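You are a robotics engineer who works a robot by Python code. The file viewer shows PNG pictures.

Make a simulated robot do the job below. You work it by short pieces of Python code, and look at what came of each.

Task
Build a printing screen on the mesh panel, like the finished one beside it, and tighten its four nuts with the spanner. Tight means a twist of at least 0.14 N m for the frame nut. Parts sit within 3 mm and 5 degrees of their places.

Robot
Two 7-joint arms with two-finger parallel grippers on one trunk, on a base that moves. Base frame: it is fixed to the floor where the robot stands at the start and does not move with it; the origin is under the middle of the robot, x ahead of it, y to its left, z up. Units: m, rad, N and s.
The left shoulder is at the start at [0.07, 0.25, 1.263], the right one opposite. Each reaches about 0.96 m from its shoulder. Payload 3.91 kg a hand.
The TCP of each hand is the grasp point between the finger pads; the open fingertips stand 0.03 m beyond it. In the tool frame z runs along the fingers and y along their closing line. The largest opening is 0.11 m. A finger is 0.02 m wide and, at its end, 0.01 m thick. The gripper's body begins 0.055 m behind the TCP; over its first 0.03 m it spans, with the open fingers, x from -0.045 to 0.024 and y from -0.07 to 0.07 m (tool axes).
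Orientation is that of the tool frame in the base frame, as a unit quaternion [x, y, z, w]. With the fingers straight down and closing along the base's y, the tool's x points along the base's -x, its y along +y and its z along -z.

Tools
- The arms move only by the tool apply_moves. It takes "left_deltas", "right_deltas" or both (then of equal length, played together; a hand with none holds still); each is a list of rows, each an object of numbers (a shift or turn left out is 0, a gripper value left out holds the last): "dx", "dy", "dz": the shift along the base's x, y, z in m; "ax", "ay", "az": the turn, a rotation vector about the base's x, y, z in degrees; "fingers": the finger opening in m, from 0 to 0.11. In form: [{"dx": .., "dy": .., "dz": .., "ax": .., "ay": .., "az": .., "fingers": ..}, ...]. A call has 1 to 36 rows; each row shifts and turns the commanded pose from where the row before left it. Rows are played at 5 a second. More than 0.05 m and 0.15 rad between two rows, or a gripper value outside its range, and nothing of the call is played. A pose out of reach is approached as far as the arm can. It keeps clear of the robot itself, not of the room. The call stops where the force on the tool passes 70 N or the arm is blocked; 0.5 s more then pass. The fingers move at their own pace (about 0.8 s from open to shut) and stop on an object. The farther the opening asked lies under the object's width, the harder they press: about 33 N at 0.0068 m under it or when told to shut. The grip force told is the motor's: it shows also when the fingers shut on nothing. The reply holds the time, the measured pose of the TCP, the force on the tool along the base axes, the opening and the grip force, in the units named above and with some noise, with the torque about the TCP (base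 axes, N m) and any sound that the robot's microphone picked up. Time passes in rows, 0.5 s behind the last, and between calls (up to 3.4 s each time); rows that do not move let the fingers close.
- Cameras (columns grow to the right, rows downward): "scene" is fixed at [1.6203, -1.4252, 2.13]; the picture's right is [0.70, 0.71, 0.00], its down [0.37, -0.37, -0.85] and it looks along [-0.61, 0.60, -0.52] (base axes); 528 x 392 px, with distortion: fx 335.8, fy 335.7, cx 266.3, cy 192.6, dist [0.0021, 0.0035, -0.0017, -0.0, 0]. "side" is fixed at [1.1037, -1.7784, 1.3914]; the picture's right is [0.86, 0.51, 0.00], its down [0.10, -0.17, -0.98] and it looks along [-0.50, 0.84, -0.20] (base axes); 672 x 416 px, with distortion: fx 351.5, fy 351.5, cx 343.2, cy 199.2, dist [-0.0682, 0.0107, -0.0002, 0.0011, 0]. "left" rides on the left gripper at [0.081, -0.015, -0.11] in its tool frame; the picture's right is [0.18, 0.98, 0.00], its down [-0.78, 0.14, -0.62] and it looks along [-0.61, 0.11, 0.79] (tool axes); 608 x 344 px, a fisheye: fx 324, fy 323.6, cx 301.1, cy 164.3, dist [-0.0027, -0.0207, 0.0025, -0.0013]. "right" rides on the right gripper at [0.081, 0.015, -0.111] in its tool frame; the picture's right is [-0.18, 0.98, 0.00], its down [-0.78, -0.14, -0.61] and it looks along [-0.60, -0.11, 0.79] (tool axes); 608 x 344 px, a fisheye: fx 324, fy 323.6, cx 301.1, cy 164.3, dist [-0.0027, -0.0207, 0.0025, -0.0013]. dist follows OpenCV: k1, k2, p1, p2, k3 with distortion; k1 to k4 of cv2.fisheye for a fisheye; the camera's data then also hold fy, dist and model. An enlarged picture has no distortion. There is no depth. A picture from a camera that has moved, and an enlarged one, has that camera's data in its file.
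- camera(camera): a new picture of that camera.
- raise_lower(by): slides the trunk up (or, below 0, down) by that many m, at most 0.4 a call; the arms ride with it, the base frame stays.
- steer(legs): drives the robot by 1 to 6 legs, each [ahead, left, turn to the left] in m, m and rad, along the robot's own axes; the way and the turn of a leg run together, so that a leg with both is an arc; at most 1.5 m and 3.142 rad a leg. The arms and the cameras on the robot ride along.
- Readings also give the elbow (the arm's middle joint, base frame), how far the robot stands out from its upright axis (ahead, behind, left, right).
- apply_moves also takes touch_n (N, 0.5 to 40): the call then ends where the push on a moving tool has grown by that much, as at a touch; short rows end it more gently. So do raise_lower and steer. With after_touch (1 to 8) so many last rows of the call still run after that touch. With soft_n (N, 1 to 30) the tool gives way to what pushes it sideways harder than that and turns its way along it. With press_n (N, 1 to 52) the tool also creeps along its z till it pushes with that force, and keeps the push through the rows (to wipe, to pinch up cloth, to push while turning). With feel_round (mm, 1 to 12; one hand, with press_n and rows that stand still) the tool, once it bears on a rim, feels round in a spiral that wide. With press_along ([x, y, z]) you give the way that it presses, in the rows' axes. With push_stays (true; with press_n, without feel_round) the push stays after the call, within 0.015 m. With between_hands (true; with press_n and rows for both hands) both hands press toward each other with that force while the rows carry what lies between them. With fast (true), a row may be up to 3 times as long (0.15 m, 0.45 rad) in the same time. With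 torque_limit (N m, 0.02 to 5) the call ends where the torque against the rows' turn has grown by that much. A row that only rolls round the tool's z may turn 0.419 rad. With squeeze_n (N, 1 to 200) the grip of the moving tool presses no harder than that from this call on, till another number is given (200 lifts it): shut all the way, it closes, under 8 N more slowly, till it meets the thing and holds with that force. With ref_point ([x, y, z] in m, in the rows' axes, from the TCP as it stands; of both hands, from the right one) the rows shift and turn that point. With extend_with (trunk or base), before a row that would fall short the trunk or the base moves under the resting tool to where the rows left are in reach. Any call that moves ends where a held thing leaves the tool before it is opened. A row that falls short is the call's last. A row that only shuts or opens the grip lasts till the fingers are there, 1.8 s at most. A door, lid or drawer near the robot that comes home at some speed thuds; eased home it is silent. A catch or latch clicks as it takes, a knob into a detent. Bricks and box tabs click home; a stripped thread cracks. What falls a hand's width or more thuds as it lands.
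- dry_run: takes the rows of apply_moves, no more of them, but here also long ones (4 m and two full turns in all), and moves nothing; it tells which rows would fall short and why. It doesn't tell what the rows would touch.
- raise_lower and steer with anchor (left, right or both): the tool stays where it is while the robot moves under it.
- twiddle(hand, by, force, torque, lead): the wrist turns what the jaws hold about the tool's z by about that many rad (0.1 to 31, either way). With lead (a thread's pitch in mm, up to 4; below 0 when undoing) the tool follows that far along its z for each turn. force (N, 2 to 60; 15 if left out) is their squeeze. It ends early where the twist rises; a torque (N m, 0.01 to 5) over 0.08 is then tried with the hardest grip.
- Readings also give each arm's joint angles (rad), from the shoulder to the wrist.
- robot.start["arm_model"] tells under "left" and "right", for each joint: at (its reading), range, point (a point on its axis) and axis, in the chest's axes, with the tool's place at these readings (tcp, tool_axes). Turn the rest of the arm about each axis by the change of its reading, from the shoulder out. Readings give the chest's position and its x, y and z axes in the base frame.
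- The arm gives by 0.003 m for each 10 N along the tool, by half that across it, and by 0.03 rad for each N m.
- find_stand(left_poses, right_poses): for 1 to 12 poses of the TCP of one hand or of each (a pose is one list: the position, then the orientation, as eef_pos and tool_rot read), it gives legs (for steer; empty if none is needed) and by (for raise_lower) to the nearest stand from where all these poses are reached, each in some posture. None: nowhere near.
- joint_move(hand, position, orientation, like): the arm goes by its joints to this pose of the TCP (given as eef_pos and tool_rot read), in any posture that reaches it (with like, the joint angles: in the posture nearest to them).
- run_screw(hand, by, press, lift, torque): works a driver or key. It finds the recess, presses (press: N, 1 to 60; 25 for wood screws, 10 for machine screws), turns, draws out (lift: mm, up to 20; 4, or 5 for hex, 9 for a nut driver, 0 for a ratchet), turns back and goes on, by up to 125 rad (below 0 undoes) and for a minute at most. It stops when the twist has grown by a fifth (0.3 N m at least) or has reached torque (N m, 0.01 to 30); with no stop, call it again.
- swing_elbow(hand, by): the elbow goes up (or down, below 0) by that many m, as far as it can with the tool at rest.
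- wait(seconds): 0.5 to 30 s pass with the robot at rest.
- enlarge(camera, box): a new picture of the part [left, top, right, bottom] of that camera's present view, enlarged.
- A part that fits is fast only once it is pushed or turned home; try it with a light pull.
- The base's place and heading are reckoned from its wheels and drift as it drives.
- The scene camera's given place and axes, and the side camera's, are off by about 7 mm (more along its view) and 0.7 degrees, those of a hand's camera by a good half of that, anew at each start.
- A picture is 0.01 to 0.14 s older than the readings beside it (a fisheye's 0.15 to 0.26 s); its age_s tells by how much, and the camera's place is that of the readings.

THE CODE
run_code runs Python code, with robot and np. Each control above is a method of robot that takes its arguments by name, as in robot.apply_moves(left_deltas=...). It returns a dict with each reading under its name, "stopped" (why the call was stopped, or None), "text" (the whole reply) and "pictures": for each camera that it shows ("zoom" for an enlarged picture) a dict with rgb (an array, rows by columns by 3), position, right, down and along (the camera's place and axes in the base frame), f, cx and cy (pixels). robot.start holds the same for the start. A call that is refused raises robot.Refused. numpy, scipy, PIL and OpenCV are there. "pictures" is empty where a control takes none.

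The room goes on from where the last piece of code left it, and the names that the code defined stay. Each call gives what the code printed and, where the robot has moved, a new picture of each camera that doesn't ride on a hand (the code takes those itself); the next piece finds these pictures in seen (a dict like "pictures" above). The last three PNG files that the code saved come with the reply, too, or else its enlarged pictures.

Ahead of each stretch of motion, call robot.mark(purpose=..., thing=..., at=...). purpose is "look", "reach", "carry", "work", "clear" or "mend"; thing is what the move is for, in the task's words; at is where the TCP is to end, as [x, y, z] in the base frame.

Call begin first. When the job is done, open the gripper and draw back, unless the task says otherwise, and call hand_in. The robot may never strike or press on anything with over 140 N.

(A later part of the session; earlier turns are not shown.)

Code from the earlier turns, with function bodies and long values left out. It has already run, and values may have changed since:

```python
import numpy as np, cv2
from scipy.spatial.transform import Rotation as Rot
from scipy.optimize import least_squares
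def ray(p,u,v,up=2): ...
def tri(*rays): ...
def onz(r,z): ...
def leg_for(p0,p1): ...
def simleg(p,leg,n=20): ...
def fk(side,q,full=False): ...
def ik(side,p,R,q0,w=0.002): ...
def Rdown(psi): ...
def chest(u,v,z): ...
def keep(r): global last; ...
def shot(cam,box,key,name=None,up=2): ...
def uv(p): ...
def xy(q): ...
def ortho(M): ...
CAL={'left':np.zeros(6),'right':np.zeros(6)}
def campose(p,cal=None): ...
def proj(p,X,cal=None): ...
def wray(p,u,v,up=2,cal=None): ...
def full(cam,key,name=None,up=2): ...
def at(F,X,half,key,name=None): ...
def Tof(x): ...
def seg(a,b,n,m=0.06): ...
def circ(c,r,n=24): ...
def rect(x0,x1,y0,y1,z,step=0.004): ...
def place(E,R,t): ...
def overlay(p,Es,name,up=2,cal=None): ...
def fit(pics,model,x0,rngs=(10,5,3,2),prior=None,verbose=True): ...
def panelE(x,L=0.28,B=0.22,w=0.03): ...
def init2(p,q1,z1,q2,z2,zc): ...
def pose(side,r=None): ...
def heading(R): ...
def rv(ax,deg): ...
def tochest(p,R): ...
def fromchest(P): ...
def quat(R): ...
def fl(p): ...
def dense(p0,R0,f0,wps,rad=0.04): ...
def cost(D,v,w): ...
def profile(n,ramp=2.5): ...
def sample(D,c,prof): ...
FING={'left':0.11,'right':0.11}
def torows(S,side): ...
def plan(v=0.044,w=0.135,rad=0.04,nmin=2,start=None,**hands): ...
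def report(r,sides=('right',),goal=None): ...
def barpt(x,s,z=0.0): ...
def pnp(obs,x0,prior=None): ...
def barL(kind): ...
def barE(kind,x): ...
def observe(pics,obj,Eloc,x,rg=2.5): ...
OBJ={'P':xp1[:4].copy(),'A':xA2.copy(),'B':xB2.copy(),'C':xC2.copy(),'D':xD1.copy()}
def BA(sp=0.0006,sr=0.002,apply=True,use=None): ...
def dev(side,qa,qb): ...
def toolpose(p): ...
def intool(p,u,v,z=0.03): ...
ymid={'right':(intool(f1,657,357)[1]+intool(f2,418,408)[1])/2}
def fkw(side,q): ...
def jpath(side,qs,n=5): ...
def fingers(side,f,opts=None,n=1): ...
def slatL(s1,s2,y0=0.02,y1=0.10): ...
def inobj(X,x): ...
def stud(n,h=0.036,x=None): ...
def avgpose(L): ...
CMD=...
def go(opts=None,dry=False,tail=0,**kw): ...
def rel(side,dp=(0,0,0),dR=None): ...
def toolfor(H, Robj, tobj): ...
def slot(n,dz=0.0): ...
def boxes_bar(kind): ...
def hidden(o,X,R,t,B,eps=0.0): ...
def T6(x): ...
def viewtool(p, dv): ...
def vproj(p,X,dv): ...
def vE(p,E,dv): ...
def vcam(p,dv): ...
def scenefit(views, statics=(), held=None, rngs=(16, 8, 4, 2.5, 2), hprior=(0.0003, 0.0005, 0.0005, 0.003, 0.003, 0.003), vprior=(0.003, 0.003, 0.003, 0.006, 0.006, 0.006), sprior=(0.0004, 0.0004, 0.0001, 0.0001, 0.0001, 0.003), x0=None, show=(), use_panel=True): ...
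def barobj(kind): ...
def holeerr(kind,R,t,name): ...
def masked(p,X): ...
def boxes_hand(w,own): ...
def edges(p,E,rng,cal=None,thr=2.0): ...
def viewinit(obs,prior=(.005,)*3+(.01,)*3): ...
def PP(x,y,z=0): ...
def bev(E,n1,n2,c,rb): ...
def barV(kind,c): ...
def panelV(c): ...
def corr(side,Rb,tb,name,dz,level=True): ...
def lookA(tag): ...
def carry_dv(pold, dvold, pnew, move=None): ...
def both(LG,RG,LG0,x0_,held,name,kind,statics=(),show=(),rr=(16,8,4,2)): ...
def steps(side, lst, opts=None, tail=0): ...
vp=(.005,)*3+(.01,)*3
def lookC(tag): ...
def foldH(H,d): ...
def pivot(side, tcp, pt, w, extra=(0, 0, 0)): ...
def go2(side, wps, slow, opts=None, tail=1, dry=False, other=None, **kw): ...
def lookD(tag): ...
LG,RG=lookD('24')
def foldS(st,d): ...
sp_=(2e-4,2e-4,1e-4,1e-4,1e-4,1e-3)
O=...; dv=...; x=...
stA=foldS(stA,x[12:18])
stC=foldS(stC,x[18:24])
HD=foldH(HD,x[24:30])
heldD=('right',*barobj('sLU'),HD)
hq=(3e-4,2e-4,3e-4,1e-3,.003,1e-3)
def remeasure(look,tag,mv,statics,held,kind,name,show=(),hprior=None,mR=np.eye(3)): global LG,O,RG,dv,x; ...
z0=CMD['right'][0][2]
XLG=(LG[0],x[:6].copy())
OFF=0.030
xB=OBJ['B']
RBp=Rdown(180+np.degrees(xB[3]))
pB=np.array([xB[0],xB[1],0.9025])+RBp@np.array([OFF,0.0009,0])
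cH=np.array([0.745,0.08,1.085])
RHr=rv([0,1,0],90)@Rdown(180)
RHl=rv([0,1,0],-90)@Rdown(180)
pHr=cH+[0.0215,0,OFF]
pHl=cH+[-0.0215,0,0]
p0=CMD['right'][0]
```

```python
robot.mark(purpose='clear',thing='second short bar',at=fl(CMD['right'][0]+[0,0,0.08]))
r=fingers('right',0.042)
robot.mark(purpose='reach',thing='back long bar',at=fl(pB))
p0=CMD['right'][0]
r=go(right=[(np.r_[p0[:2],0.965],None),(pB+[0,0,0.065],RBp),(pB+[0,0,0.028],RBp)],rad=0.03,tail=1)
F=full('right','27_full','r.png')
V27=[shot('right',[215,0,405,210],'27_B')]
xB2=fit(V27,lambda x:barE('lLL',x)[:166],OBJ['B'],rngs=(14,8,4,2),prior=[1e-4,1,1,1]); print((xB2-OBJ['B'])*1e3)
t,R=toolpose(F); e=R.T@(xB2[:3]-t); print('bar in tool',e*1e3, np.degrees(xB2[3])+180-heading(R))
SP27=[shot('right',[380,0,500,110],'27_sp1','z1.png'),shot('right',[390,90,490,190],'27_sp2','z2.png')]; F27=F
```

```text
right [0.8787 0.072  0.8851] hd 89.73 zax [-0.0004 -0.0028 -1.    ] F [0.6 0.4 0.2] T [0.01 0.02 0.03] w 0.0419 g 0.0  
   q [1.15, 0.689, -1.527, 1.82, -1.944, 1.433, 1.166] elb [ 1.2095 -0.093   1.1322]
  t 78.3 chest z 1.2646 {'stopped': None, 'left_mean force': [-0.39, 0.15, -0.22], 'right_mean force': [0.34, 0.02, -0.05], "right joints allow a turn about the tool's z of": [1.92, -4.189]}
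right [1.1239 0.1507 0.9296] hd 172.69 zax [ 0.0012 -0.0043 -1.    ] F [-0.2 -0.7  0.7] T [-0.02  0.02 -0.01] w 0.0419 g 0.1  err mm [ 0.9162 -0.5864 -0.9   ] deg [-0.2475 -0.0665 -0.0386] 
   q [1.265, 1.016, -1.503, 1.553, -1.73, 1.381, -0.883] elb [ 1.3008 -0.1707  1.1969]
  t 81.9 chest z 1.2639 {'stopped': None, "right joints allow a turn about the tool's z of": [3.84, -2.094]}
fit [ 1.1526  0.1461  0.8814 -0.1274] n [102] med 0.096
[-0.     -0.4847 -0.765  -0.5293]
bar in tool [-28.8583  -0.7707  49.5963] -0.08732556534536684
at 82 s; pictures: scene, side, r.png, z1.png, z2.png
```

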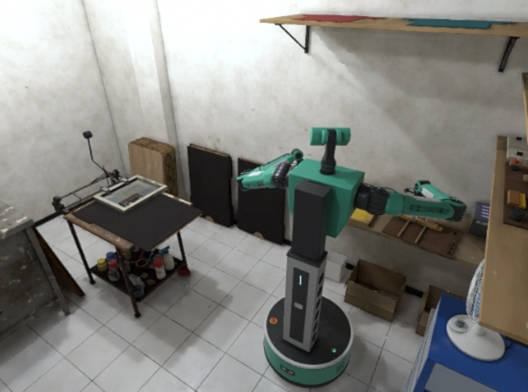

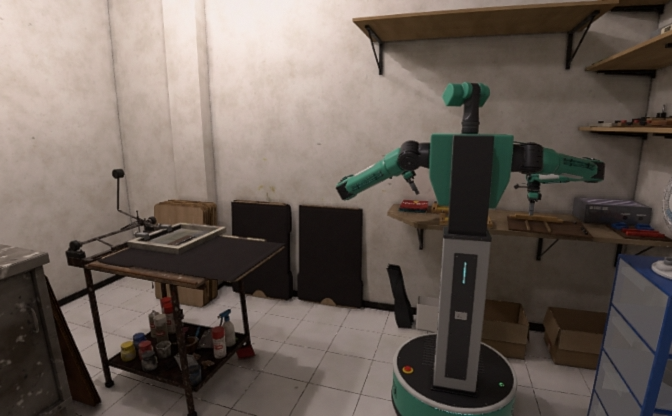

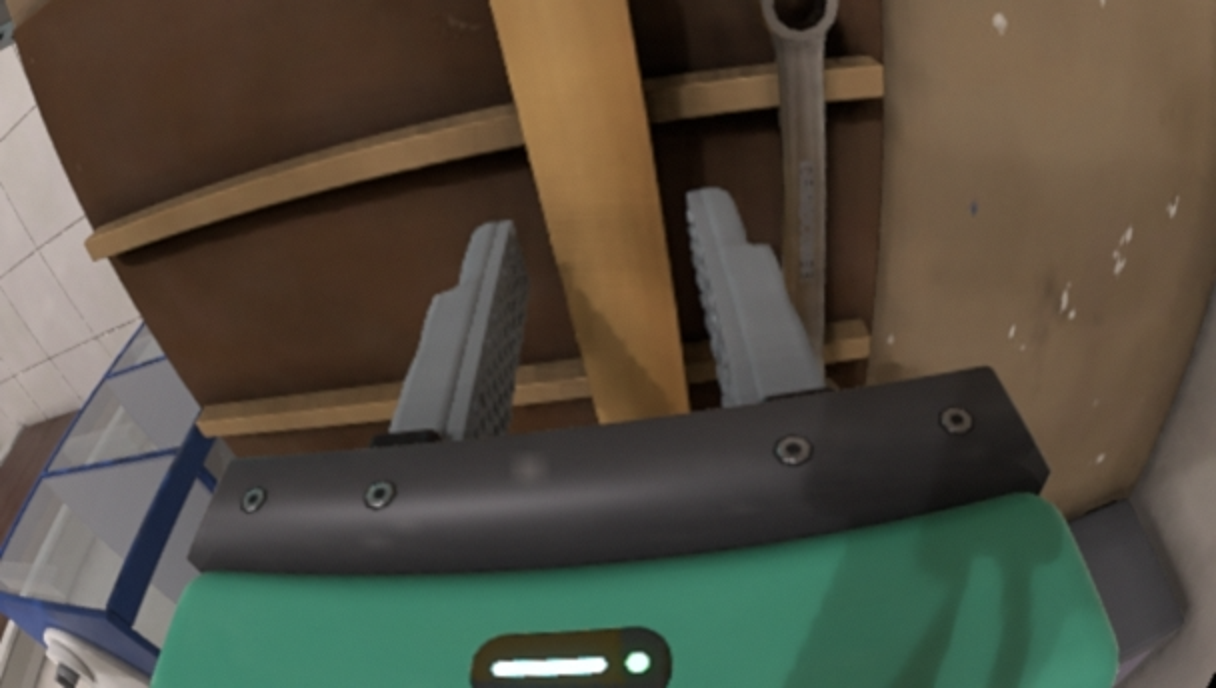

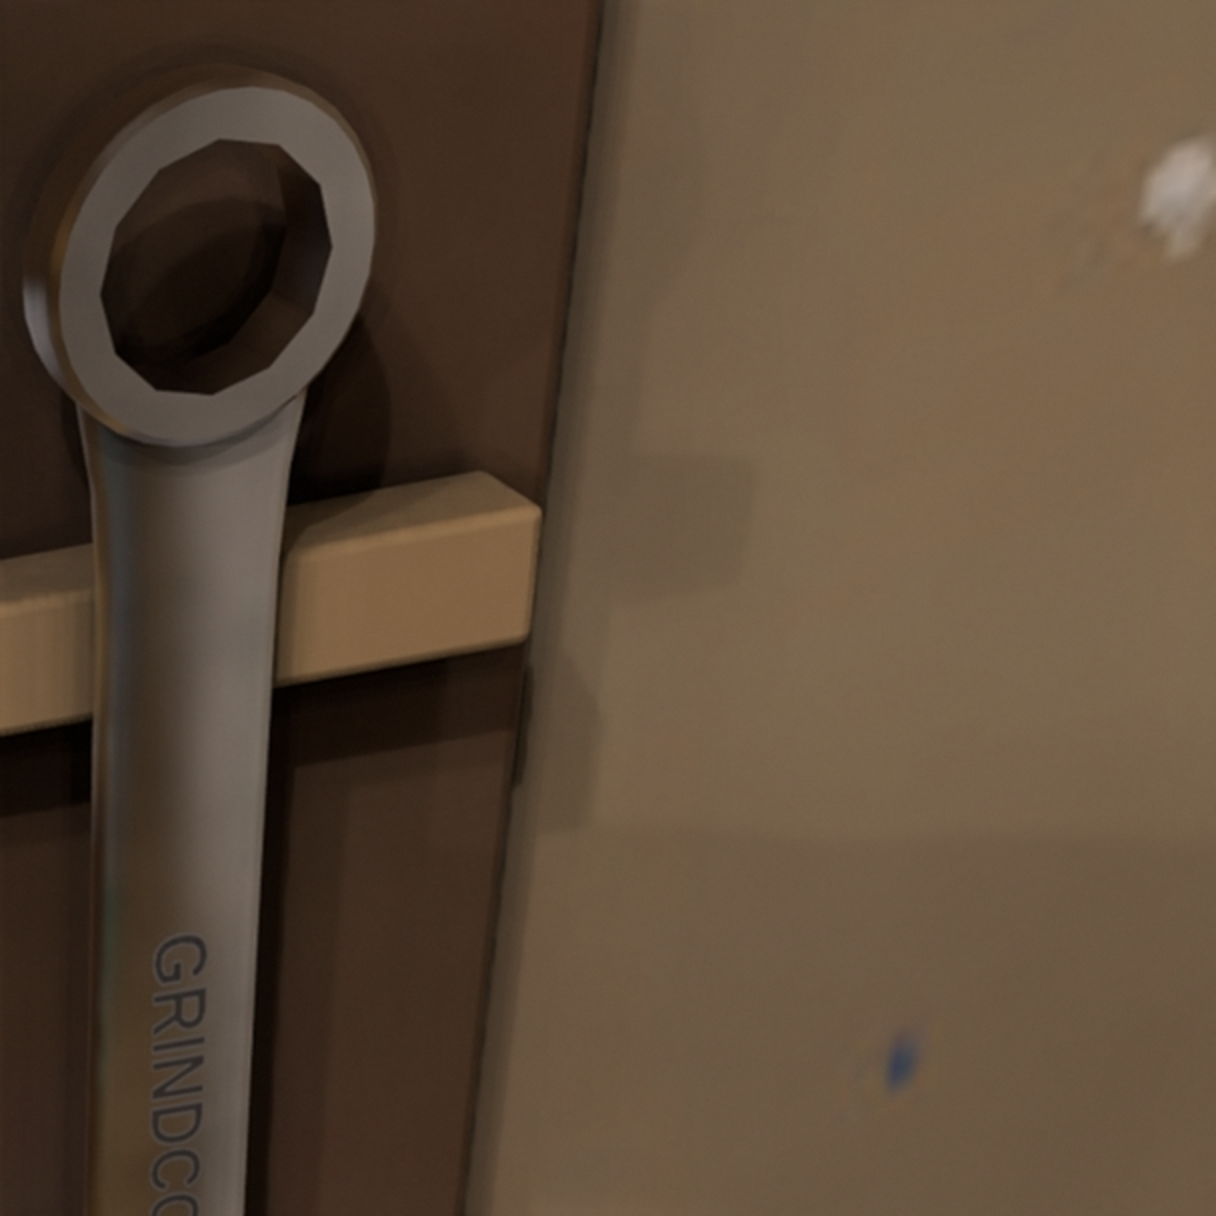

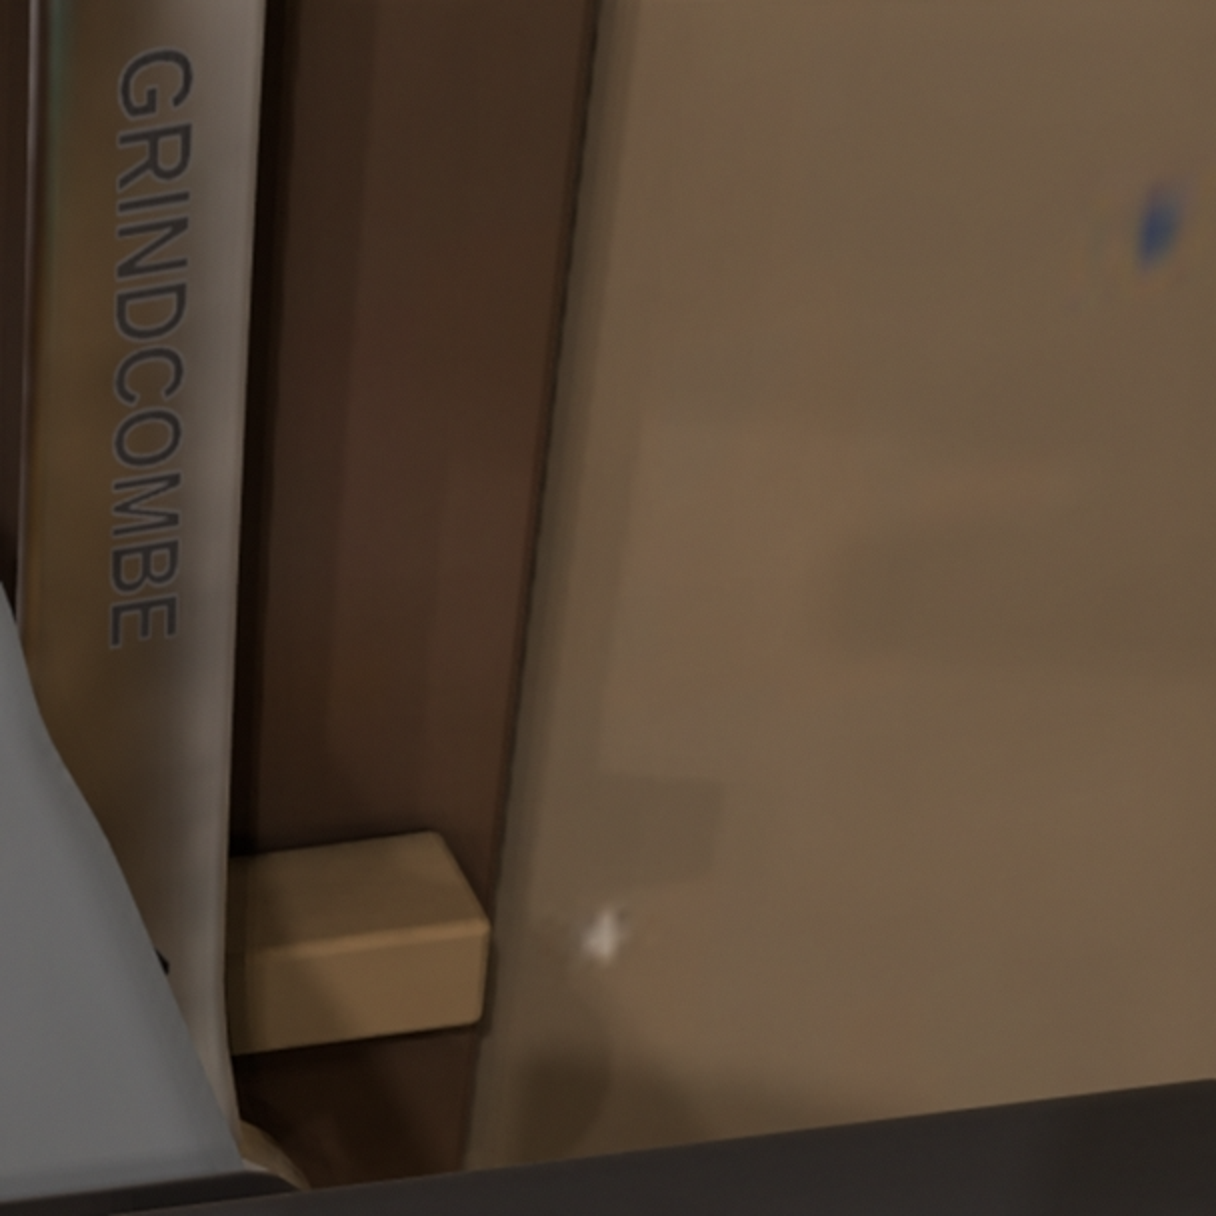

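```python
d=R@(e-np.array([-OFF,-0.001,0.0215])); g=rel('right',d,rv([0,0,1],np.degrees(xB2[3])+180-heading(R)))
r=go(right=[g],v=0.02); r=fingers('right',0.0,n=3)
F=full('right','28_full')
V28=[shot('right',[215,20,405,210],'28_B'),shot('right',[235,0,355,100],'28_B2')]
xs=fit(V28,lambda x:np.vstack([barE('lLL',x)[:166]]),xB2,rngs=(14,8,4,2),prior=[1e-4,1,1,1])
t,R=toolpose(F); print('bar in tool',R.T@(xs[:3]-t)*1e3, np.degrees(xs[3])+180-heading(R))
HB=(R.T@Tof(xs)[0],R.T@(xs[:3]-t))
robot.mark(purpose='carry',thing='back long bar, to the left hand to turn it over',at=fl(pHr))
p0=CMD['right'][0]
wr=[(p0+[0,0,0.07],None),(np.array([0.98,0.11,1.10]),rv([0,1,0],35)@Rdown(177)),(pHr,RHr)]
wl=[(pHl+[-0.13,0,0],RHl,0.055),(pHl+[-0.075,0,0],RHl,0.055)]
rows,goal=plan(start=CMD,right=wr,left=wl,v=0.035,w=0.12)
# lowest point of the bar along the way
D_=dense(*CMD['right'],0,wr); print([ (round(float(min((p+R_@(HB[1]+[s,0,0.012]))[2] for s in (-.14,.14))),3)) for p,R_,f in D_[::40]])
go(dry=True,right=wr,left=wl,v=0.035,w=0.12)
```

```text
right [1.1212 0.1508 0.9033] hd 172.69 zax [ 0.0012 -0.0043 -1.    ] F [ 0.6  0.2 -0.2] T [ 0.01  0.01 -0.02] w 0.0419 g 0.0  err mm [-0.7052 -0.6463  0.9004] deg [-0.2476 -0.0663  0.0488] 
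   q [1.225, 0.997, -1.511, 1.527, -1.751, 1.335, -0.887] elb [ 1.2967 -0.1658  1.1866]
  t 83.2 chest z 1.2639 {'stopped': None, "right joints allow a turn about the tool's z of": [3.84, -2.094]}
right [1.1226 0.1503 0.9031] hd 172.69 zax [ 0.0012 -0.0043 -1.    ] F [-0.1  0.5 -0.5] T [ 0.01 -0.05  0.  ] w 0.0293 g 33.2  
   q [1.225, 0.998, -1.511, 1.525, -1.751, 1.335, -0.888] elb [ 1.2967 -0.1658  1.1866]
  t 84.1 chest z 1.2639 {'stopped': None, 'left_mean force': [0.0, -0.13, 0.02], 'right_mean force': [0.25, 0.24, 0.03], "right joints allow a turn about the tool's z of": [3.84, -2.094]}
fit [ 1.1526  0.1458  0.8814 -0.1236] n [60, 32] med 0.211
bar in tool [-30.0224  -0.8456  20.6823] 0.01883026592113879
[0.87, 0.884, 0.898, 0.912, 0.925, 0.938, 0.945, 0.951, 0.958, 0.966, 0.97, 0.958, 0.946, 0.939, 0.939, 0.945]
18 rows every row is in reach
at 84 s; pictures: scene, side, 283_zoom.png, 284_zoom.png
```

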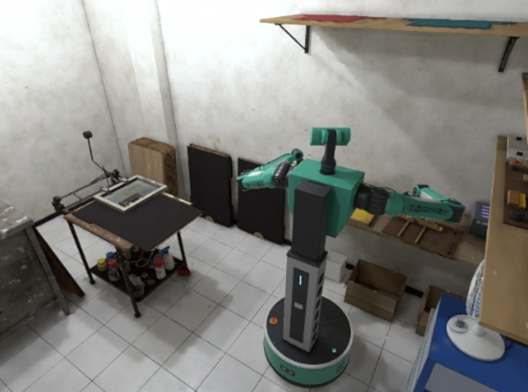

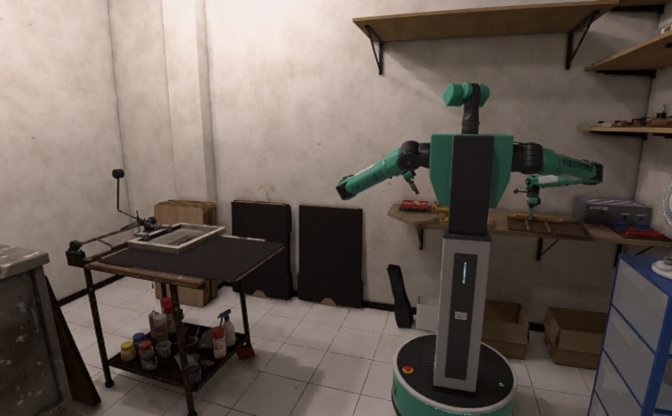

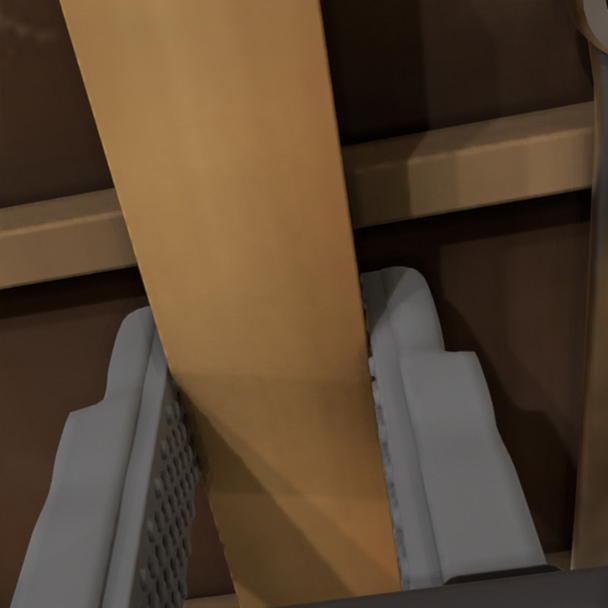

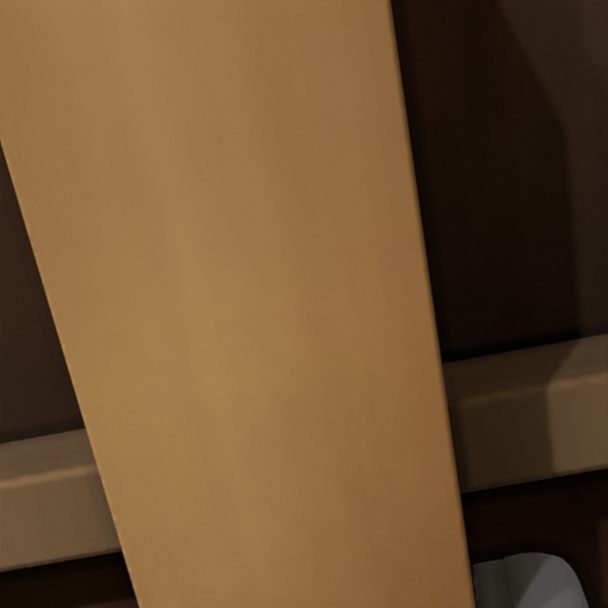

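```python
r=go(right=wr,left=wl,v=0.033,w=0.115,tail=1)
F=full('right','29_full','r.png'); G=full('left','29g_full','l.png')
```

```text
right [0.7661 0.0803 1.1173] hd 37.2 zax [-1.     -0.0036  0.0016] F [ 0.2  0.2 -1.1] T [ 0.   -0.02  0.02] w 0.0293 g 33.2  err mm [-0.3805  0.3361  2.3   ] deg [-0.0691  0.0914  0.2082] 
   q [0.813, 0.768, -0.967, 1.873, -0.698, 0.681, -1.309] elb [ 1.2374 -0.1617  1.0666]
left [0.6483 0.0801 1.0853] hd 172.08 zax [ 1.     -0.0006 -0.0014] F [ 0.2  0.2 -0.2] T [-0.01 -0.01 -0.01] w 0.055 g 0.1  err mm [-0.1945  0.1058  0.3   ] deg [ 0.0111  0.0803 -0.0325] 
   q [0.407, 0.38, -0.323, 1.822, 1.892, -1.19, -1.042] elb [ 0.329  -0.2305  0.9268]
  t 88.3 chest z 1.2642 {'stopped': None, "left joints allow a turn about the tool's z of": [1.92, -4.712], "right joints allow a turn about the tool's z of": [5.585, -2.094]}
at 88 s; pictures: scene, side, r.png, l.png
```

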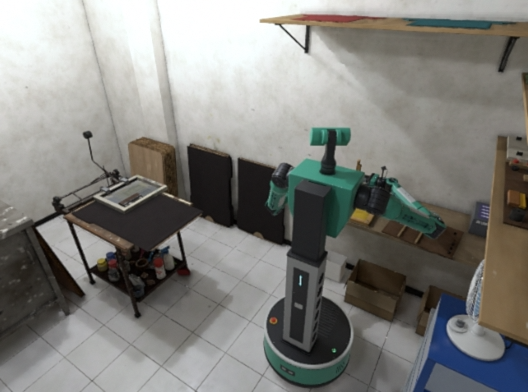

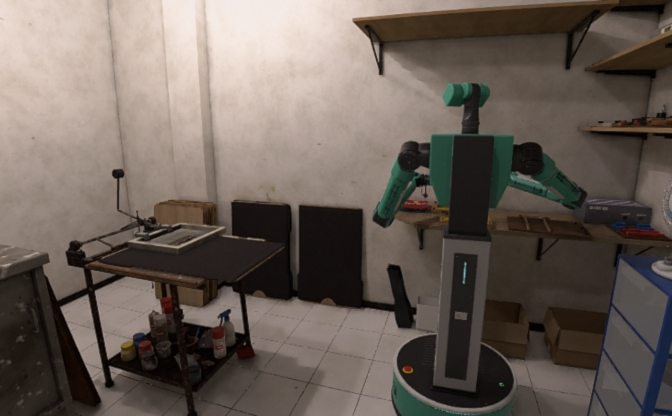

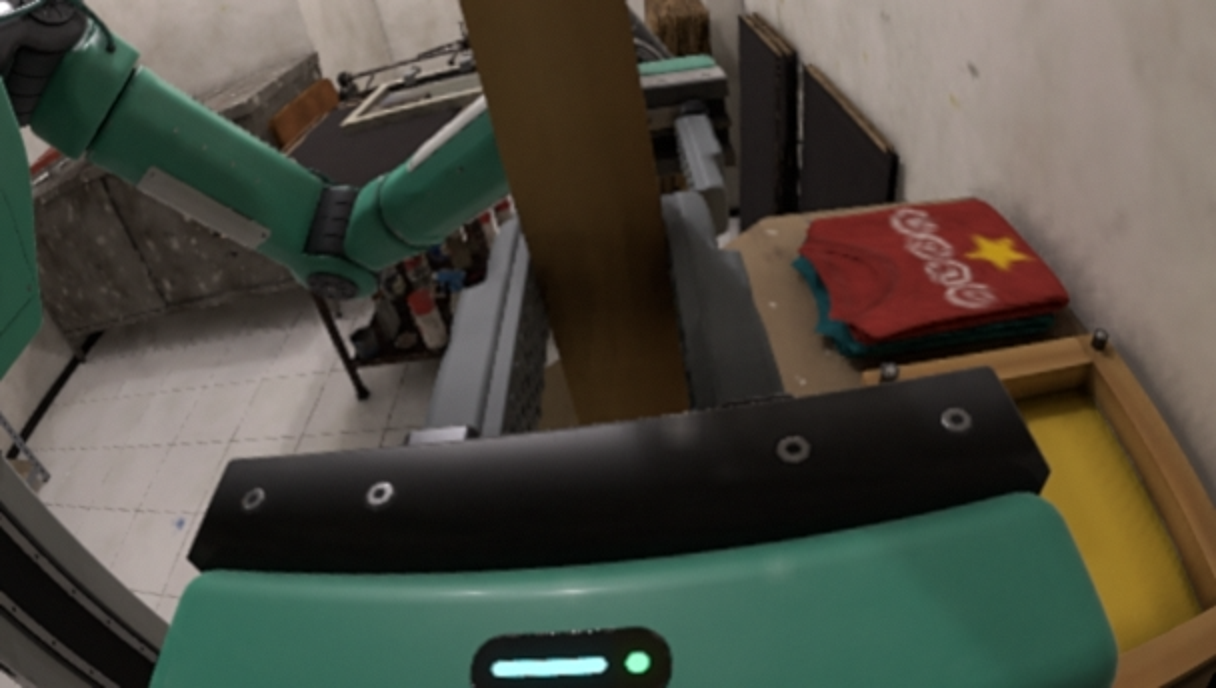

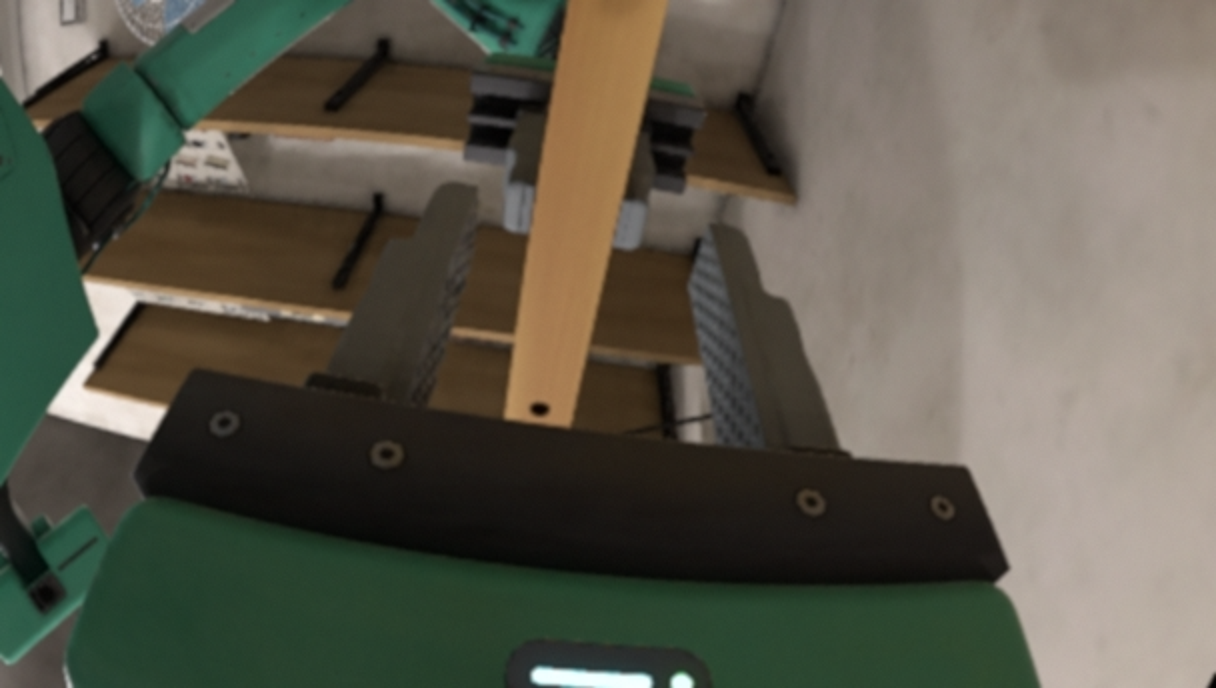

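```python
lf1=shot('left',[205,75,265,135],'29_f1','z1.png'); lf2=shot('left',[325,95,385,155],'29_f2','z2.png')
LB=[shot('left',[235,0,365,130],'29_B1'),shot('left',[235,140,310,215],'29_B2','z3.png')]
```

```text
at 88 s; pictures: z1.png, z2.png, z3.png
```

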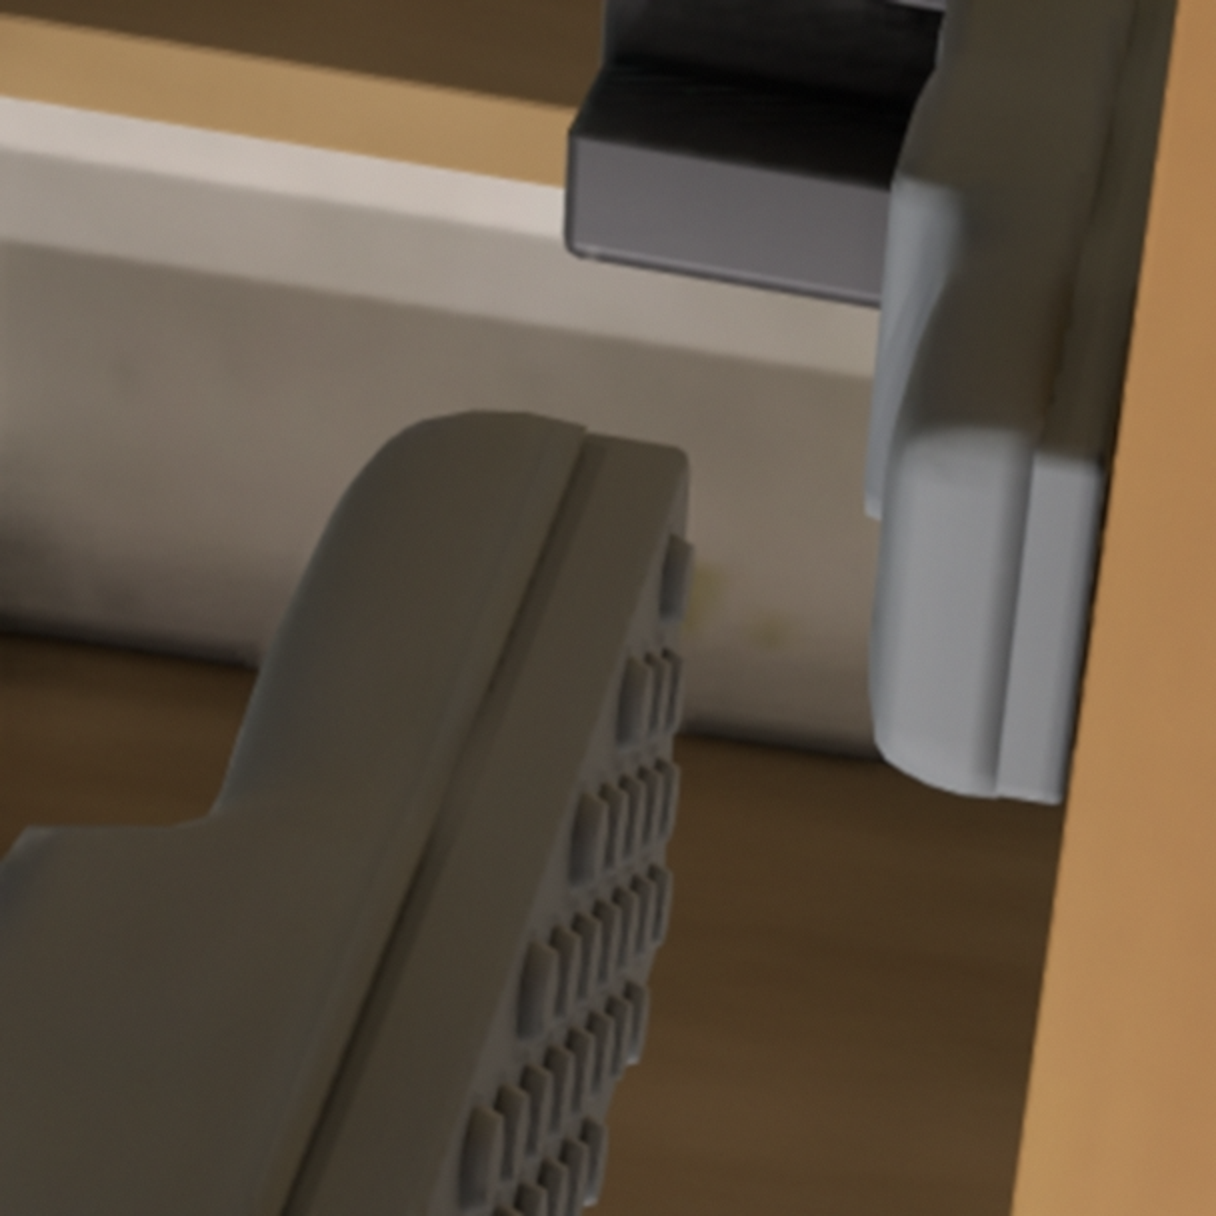

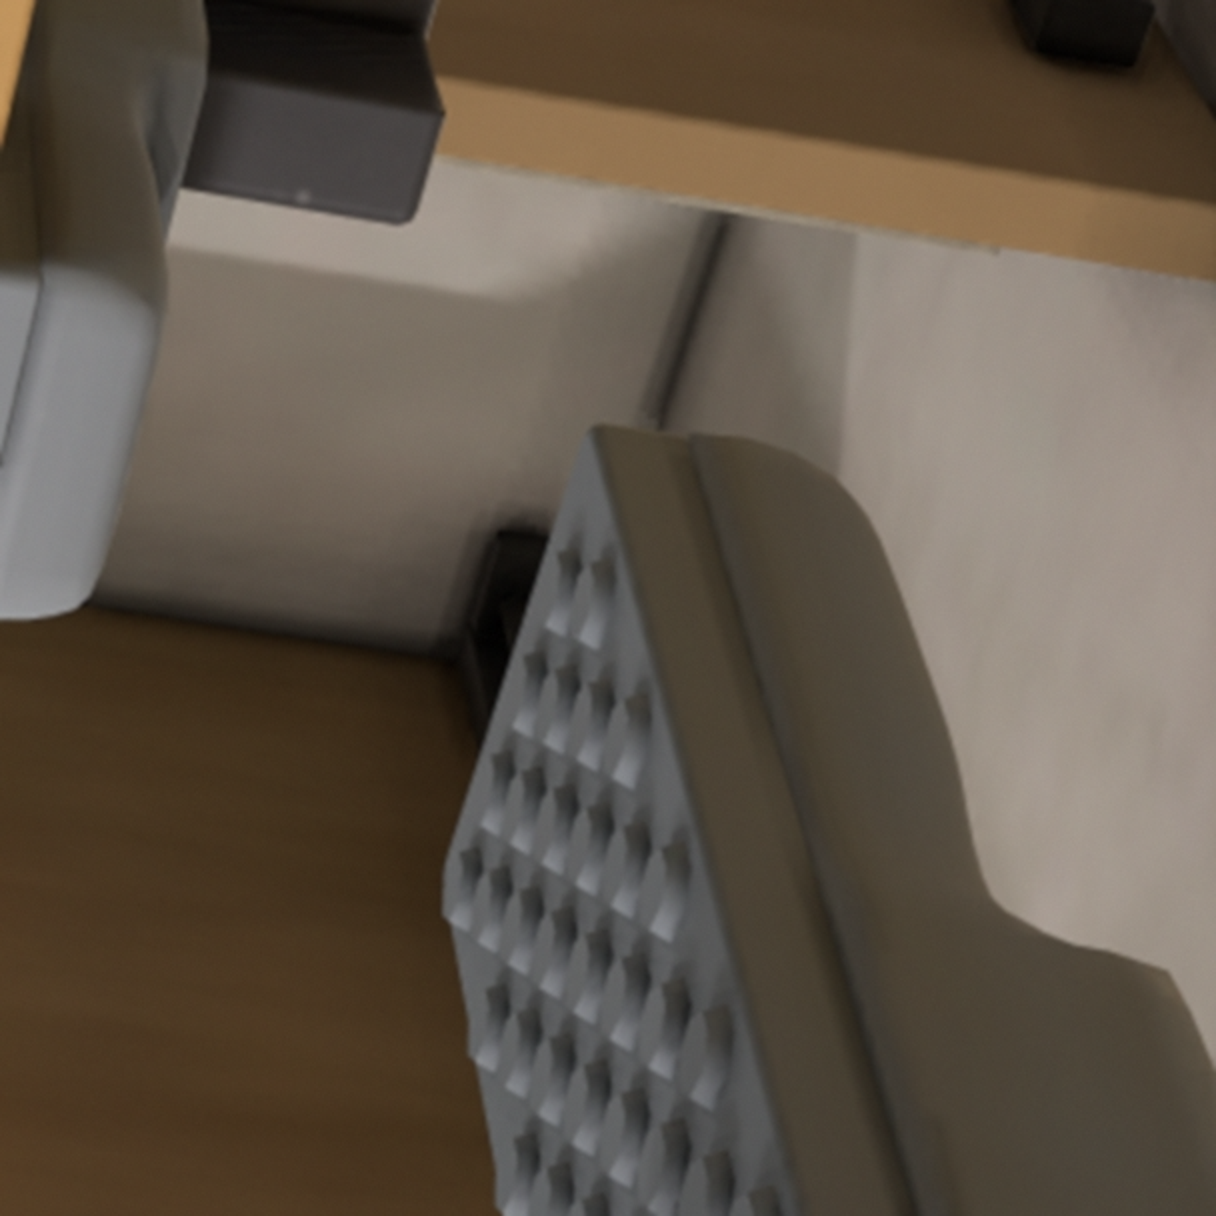

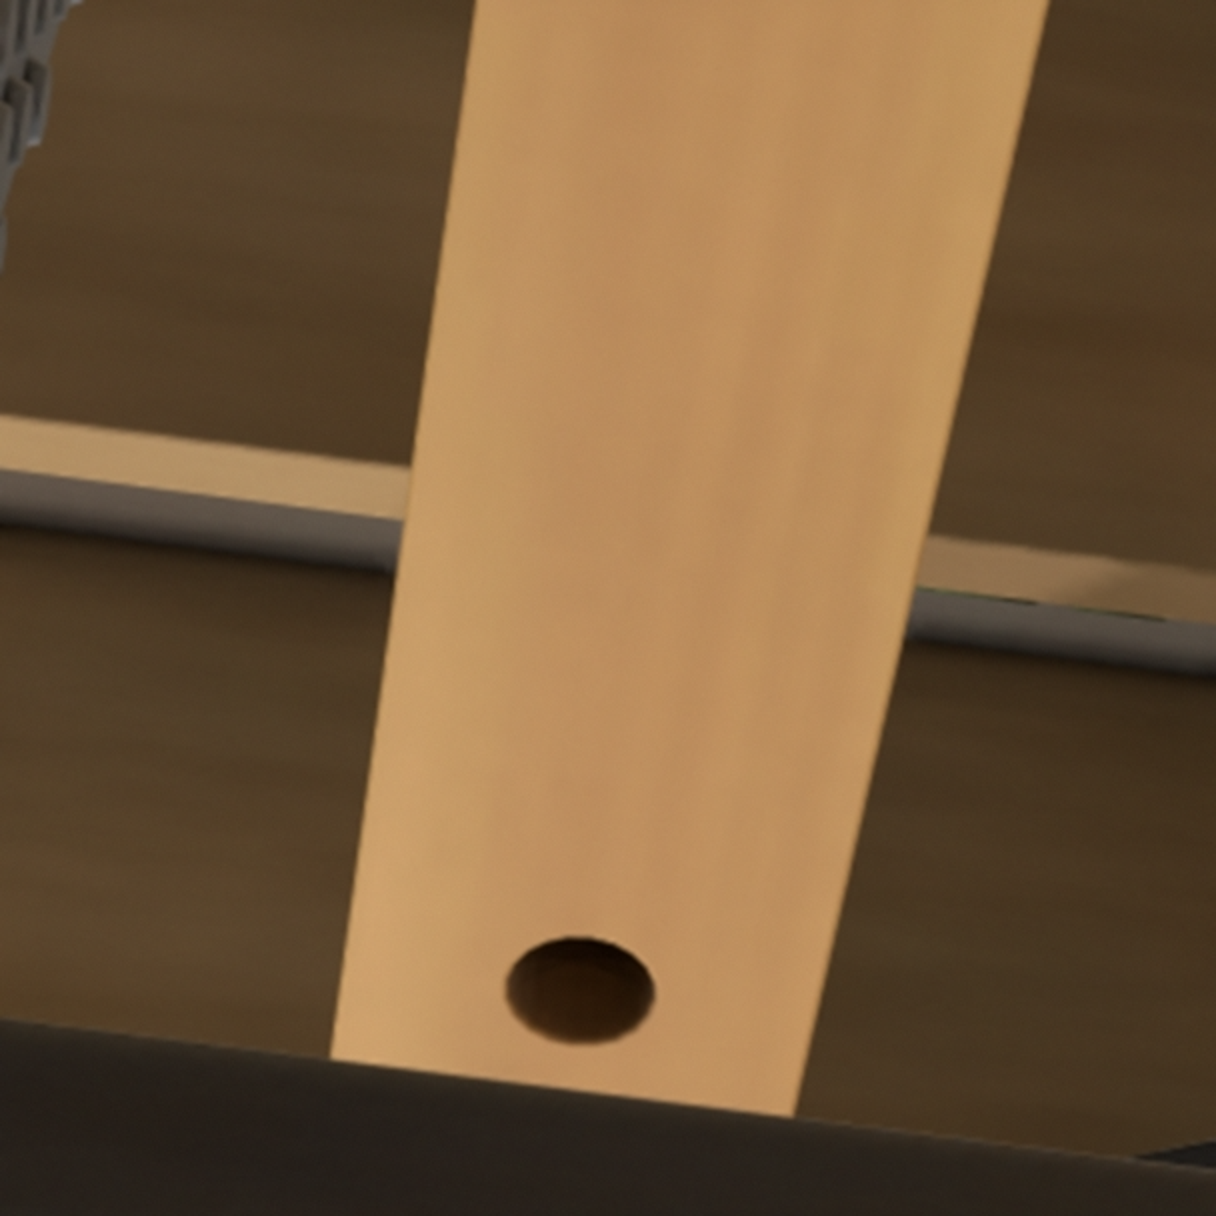

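```python
a_,b_=intool(lf1,684,451),intool(lf2,595,425); print('tips, nominal mount',a_*1e3,b_*1e3, intool(lf2,443,880)*1e3)
# left mount from its fingertips and from its view of the panel
pL,dvL=XLG; t_,R_=viewtool(pL,dvL); oc=vcam(pL,dvL); Rc=Rot.from_rotvec(dvL[3:]).as_matrix()@campose(pL)[1]
wl_=last['left_width']
def resL(c):
    r=[]
    for p,q,X in ((lf1,(684,451),(0.0093,-wl_/2-0.0008,0.03)),(lf2,(595,425),(0.0093,wl_/2+0.0008,0.03))):
        t,R=toolpose(p); o,d=wray(p,*q,cal=c); v=R@np.array(X)+t-o; r.append((v-d*(v@d))/0.0002)
    o,Rr=campose(pL,c); r+=[(o-oc)/0.0015,Rot.from_matrix(Rr@Rc.T).as_rotvec()/0.003,c/np.array([.003]*3+[.005]*3)]
    return np.concatenate(r)
s=least_squares(resL,np.zeros(6),x_scale=1e-3); CAL['left']=s.x.copy(); print('left cal',s.x*1e3,s.fun.round(1))
a_,b_=intool(lf1,684,451),intool(lf2,595,425); print('tips',a_*1e3,b_*1e3); ymid['left']=(a_[1]+b_[1])/2
H0=(Rdown(180).T,np.array([0,0,0.0965]))
xb,dvb,Ob=scenefit({'left':LB},held=('left',*barobj('lUU'),H0),use_panel=False,rngs=(30,20,10,5,3,2),hprior=(.005,.005,.005,.003,.01,.01),vprior=(1e-6,)*6,show=LB)
Hm=foldH(H0,xb[6:]); print('bar in left tool',Hm[1]*1e3,np.degrees(Rot.from_matrix(Hm[0]@H0[0].T).as_rotvec()))
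```

```text
tips, nominal mount [ 10.7388 -32.6383  30.    ] [10.7659 24.4435 30.    ] [-8.6162 24.2219 30.    ]
left cal [ 4.5848  0.7508  2.4612 -4.7437 -5.3371  0.4145] [-0.1 -0.   0.1  0.1 -0.  -0.2 -0.5 -1.2 -0.5 -0.3  0.8  0.6  1.5  0.3  0.8 -0.9 -1.1  0.1]
tips [  9.3333 -28.2945  30.    ] [ 9.2431 28.3087 30.    ]
left view mm/mrad [ 0.  0.  0.  0.  0. -0.] n 185 med px 0.14 <1px 1.0
  obj d [  3.05  -1.06 -10.72   0.12  -9.59 -10.9 ] sd [0.2  0.03 0.19 2.92 2.4  0.2 ]
bar in left tool [ -3.0512  -1.0631 107.2248] [-0.0068 -0.5494  0.6247]
at 88 s; pictures: z1.png, z2.png
```

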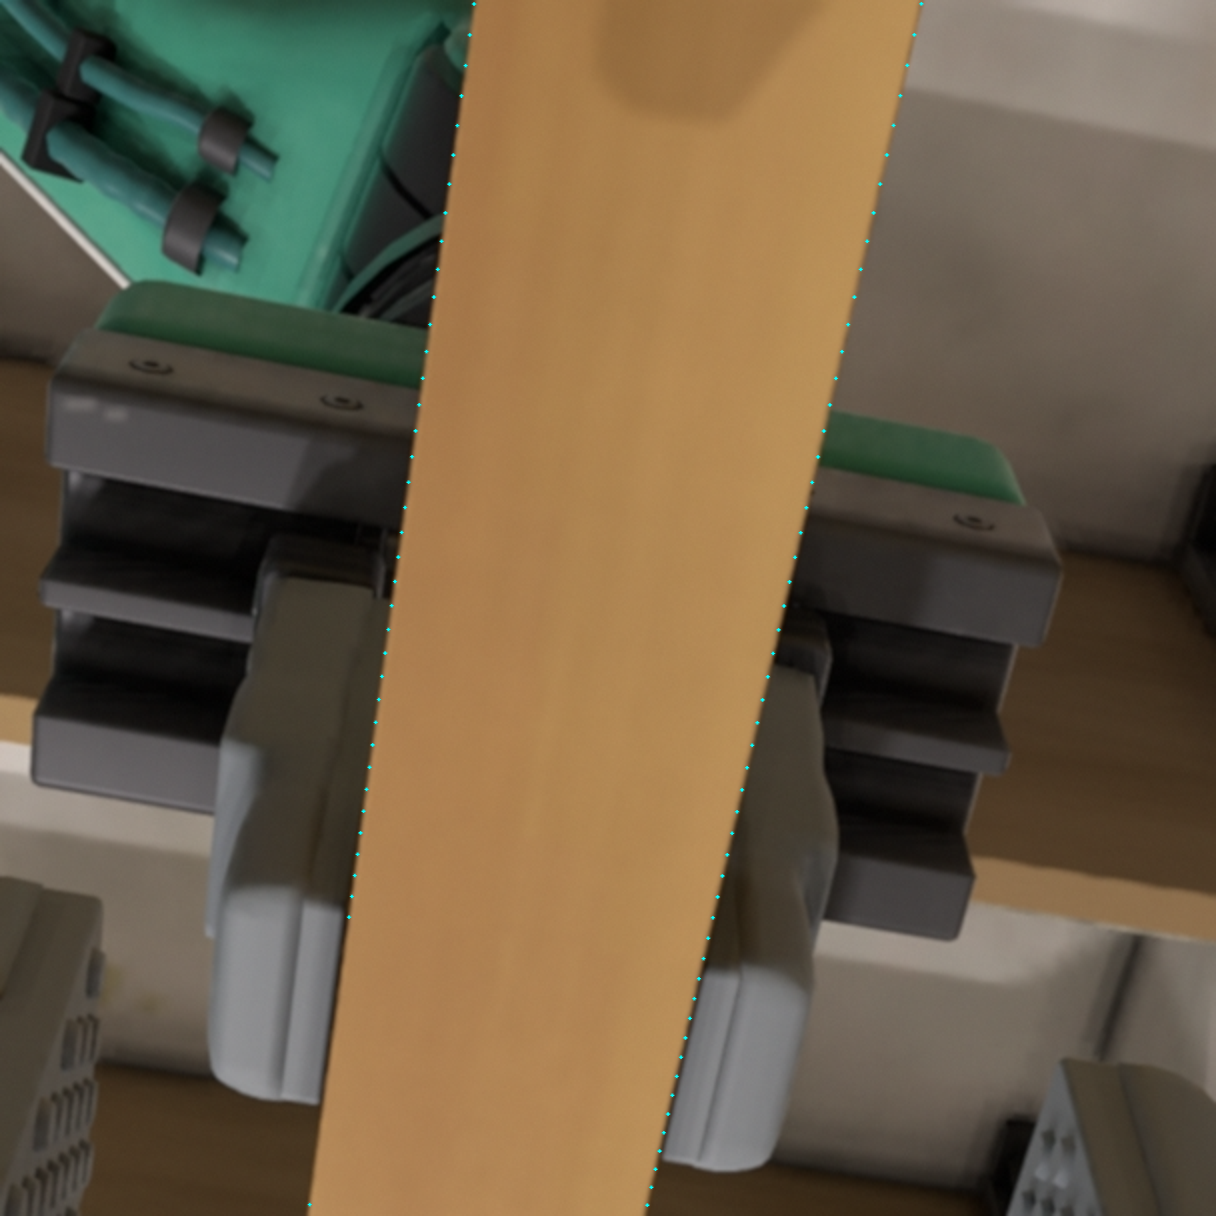

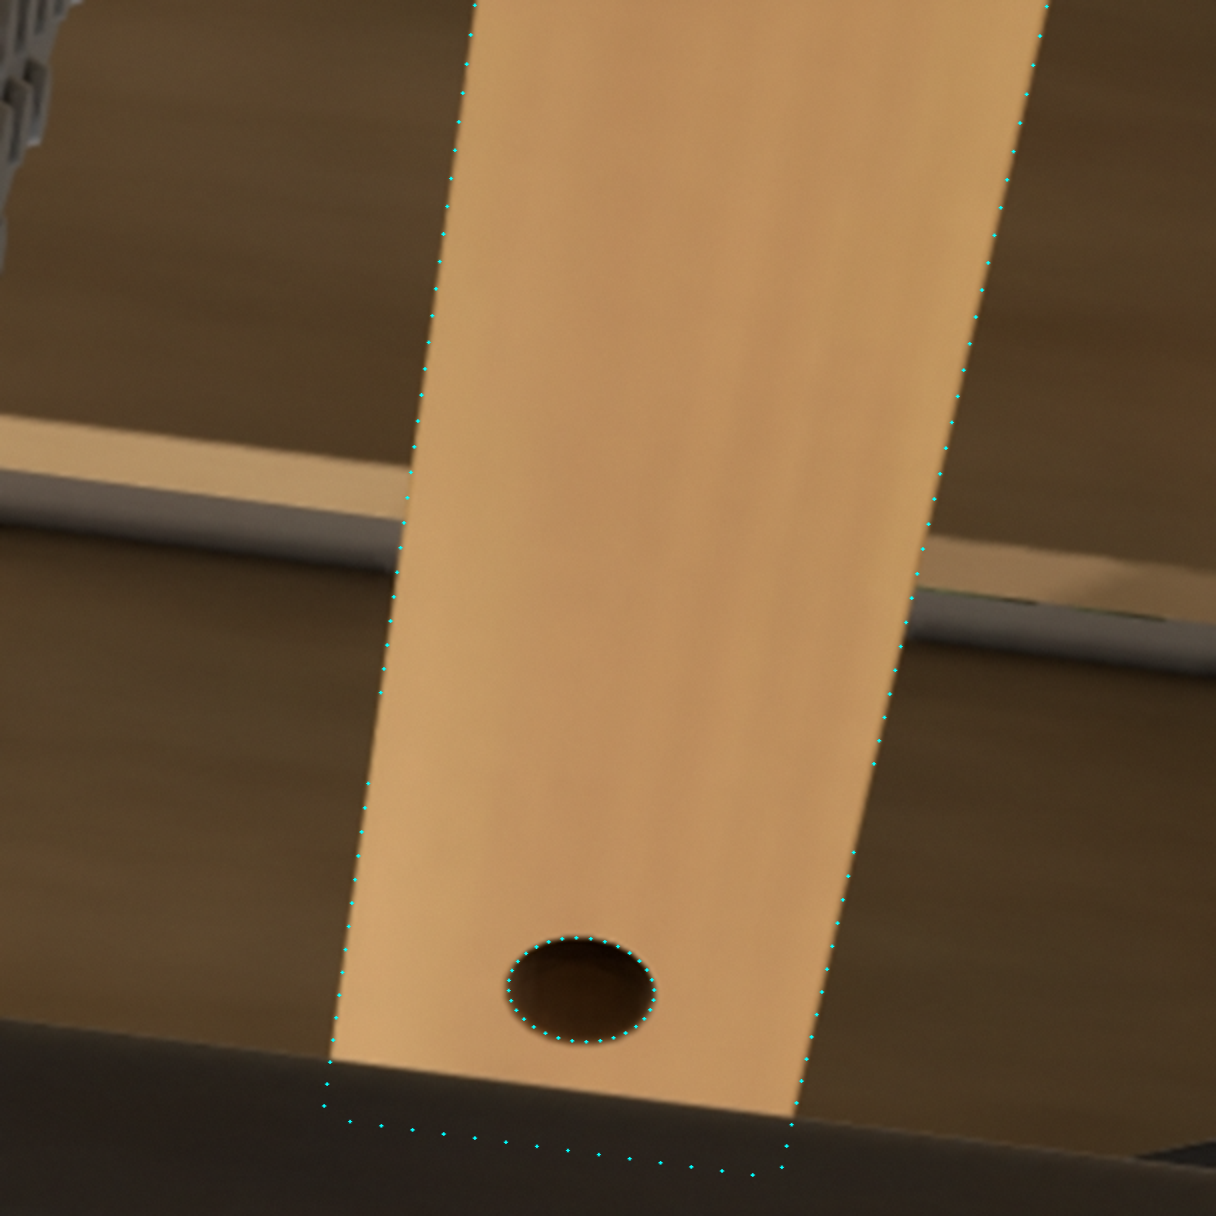

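```python
import inspect
print(CMD, FING)
print(pose('left'),pose('right'))
full('left','h_l','a.png'); full('right','h_r','b.png')
```

```text
{'right': (array([0.7665, 0.08  , 1.115 ]), array([[-0., -0., -1.],
       [ 0.,  1., -0.],
       [ 1., -0., -0.]])), 'left': (array([0.6485, 0.08  , 1.085 ]), array([[-0.,  0.,  1.],
       [ 0.,  1.,  0.],
       [-1.,  0., -0.]]))} {'left': np.float64(0.055), 'right': np.float64(0.0)}
(array([0.6483, 0.0801, 1.0853]), array([[-0.0014,  0.0006,  1.    ],
       [ 0.0002,  1.    , -0.0006],
       [-1.    ,  0.0002, -0.0014]])) (array([0.7661, 0.0803, 1.1173]), array([[ 0.0016, -0.0036, -1.    ],
       [ 0.0012,  1.    , -0.0036],
       [ 1.    , -0.0012,  0.0016]]))
at 88 s; pictures: a.png, b.png
```

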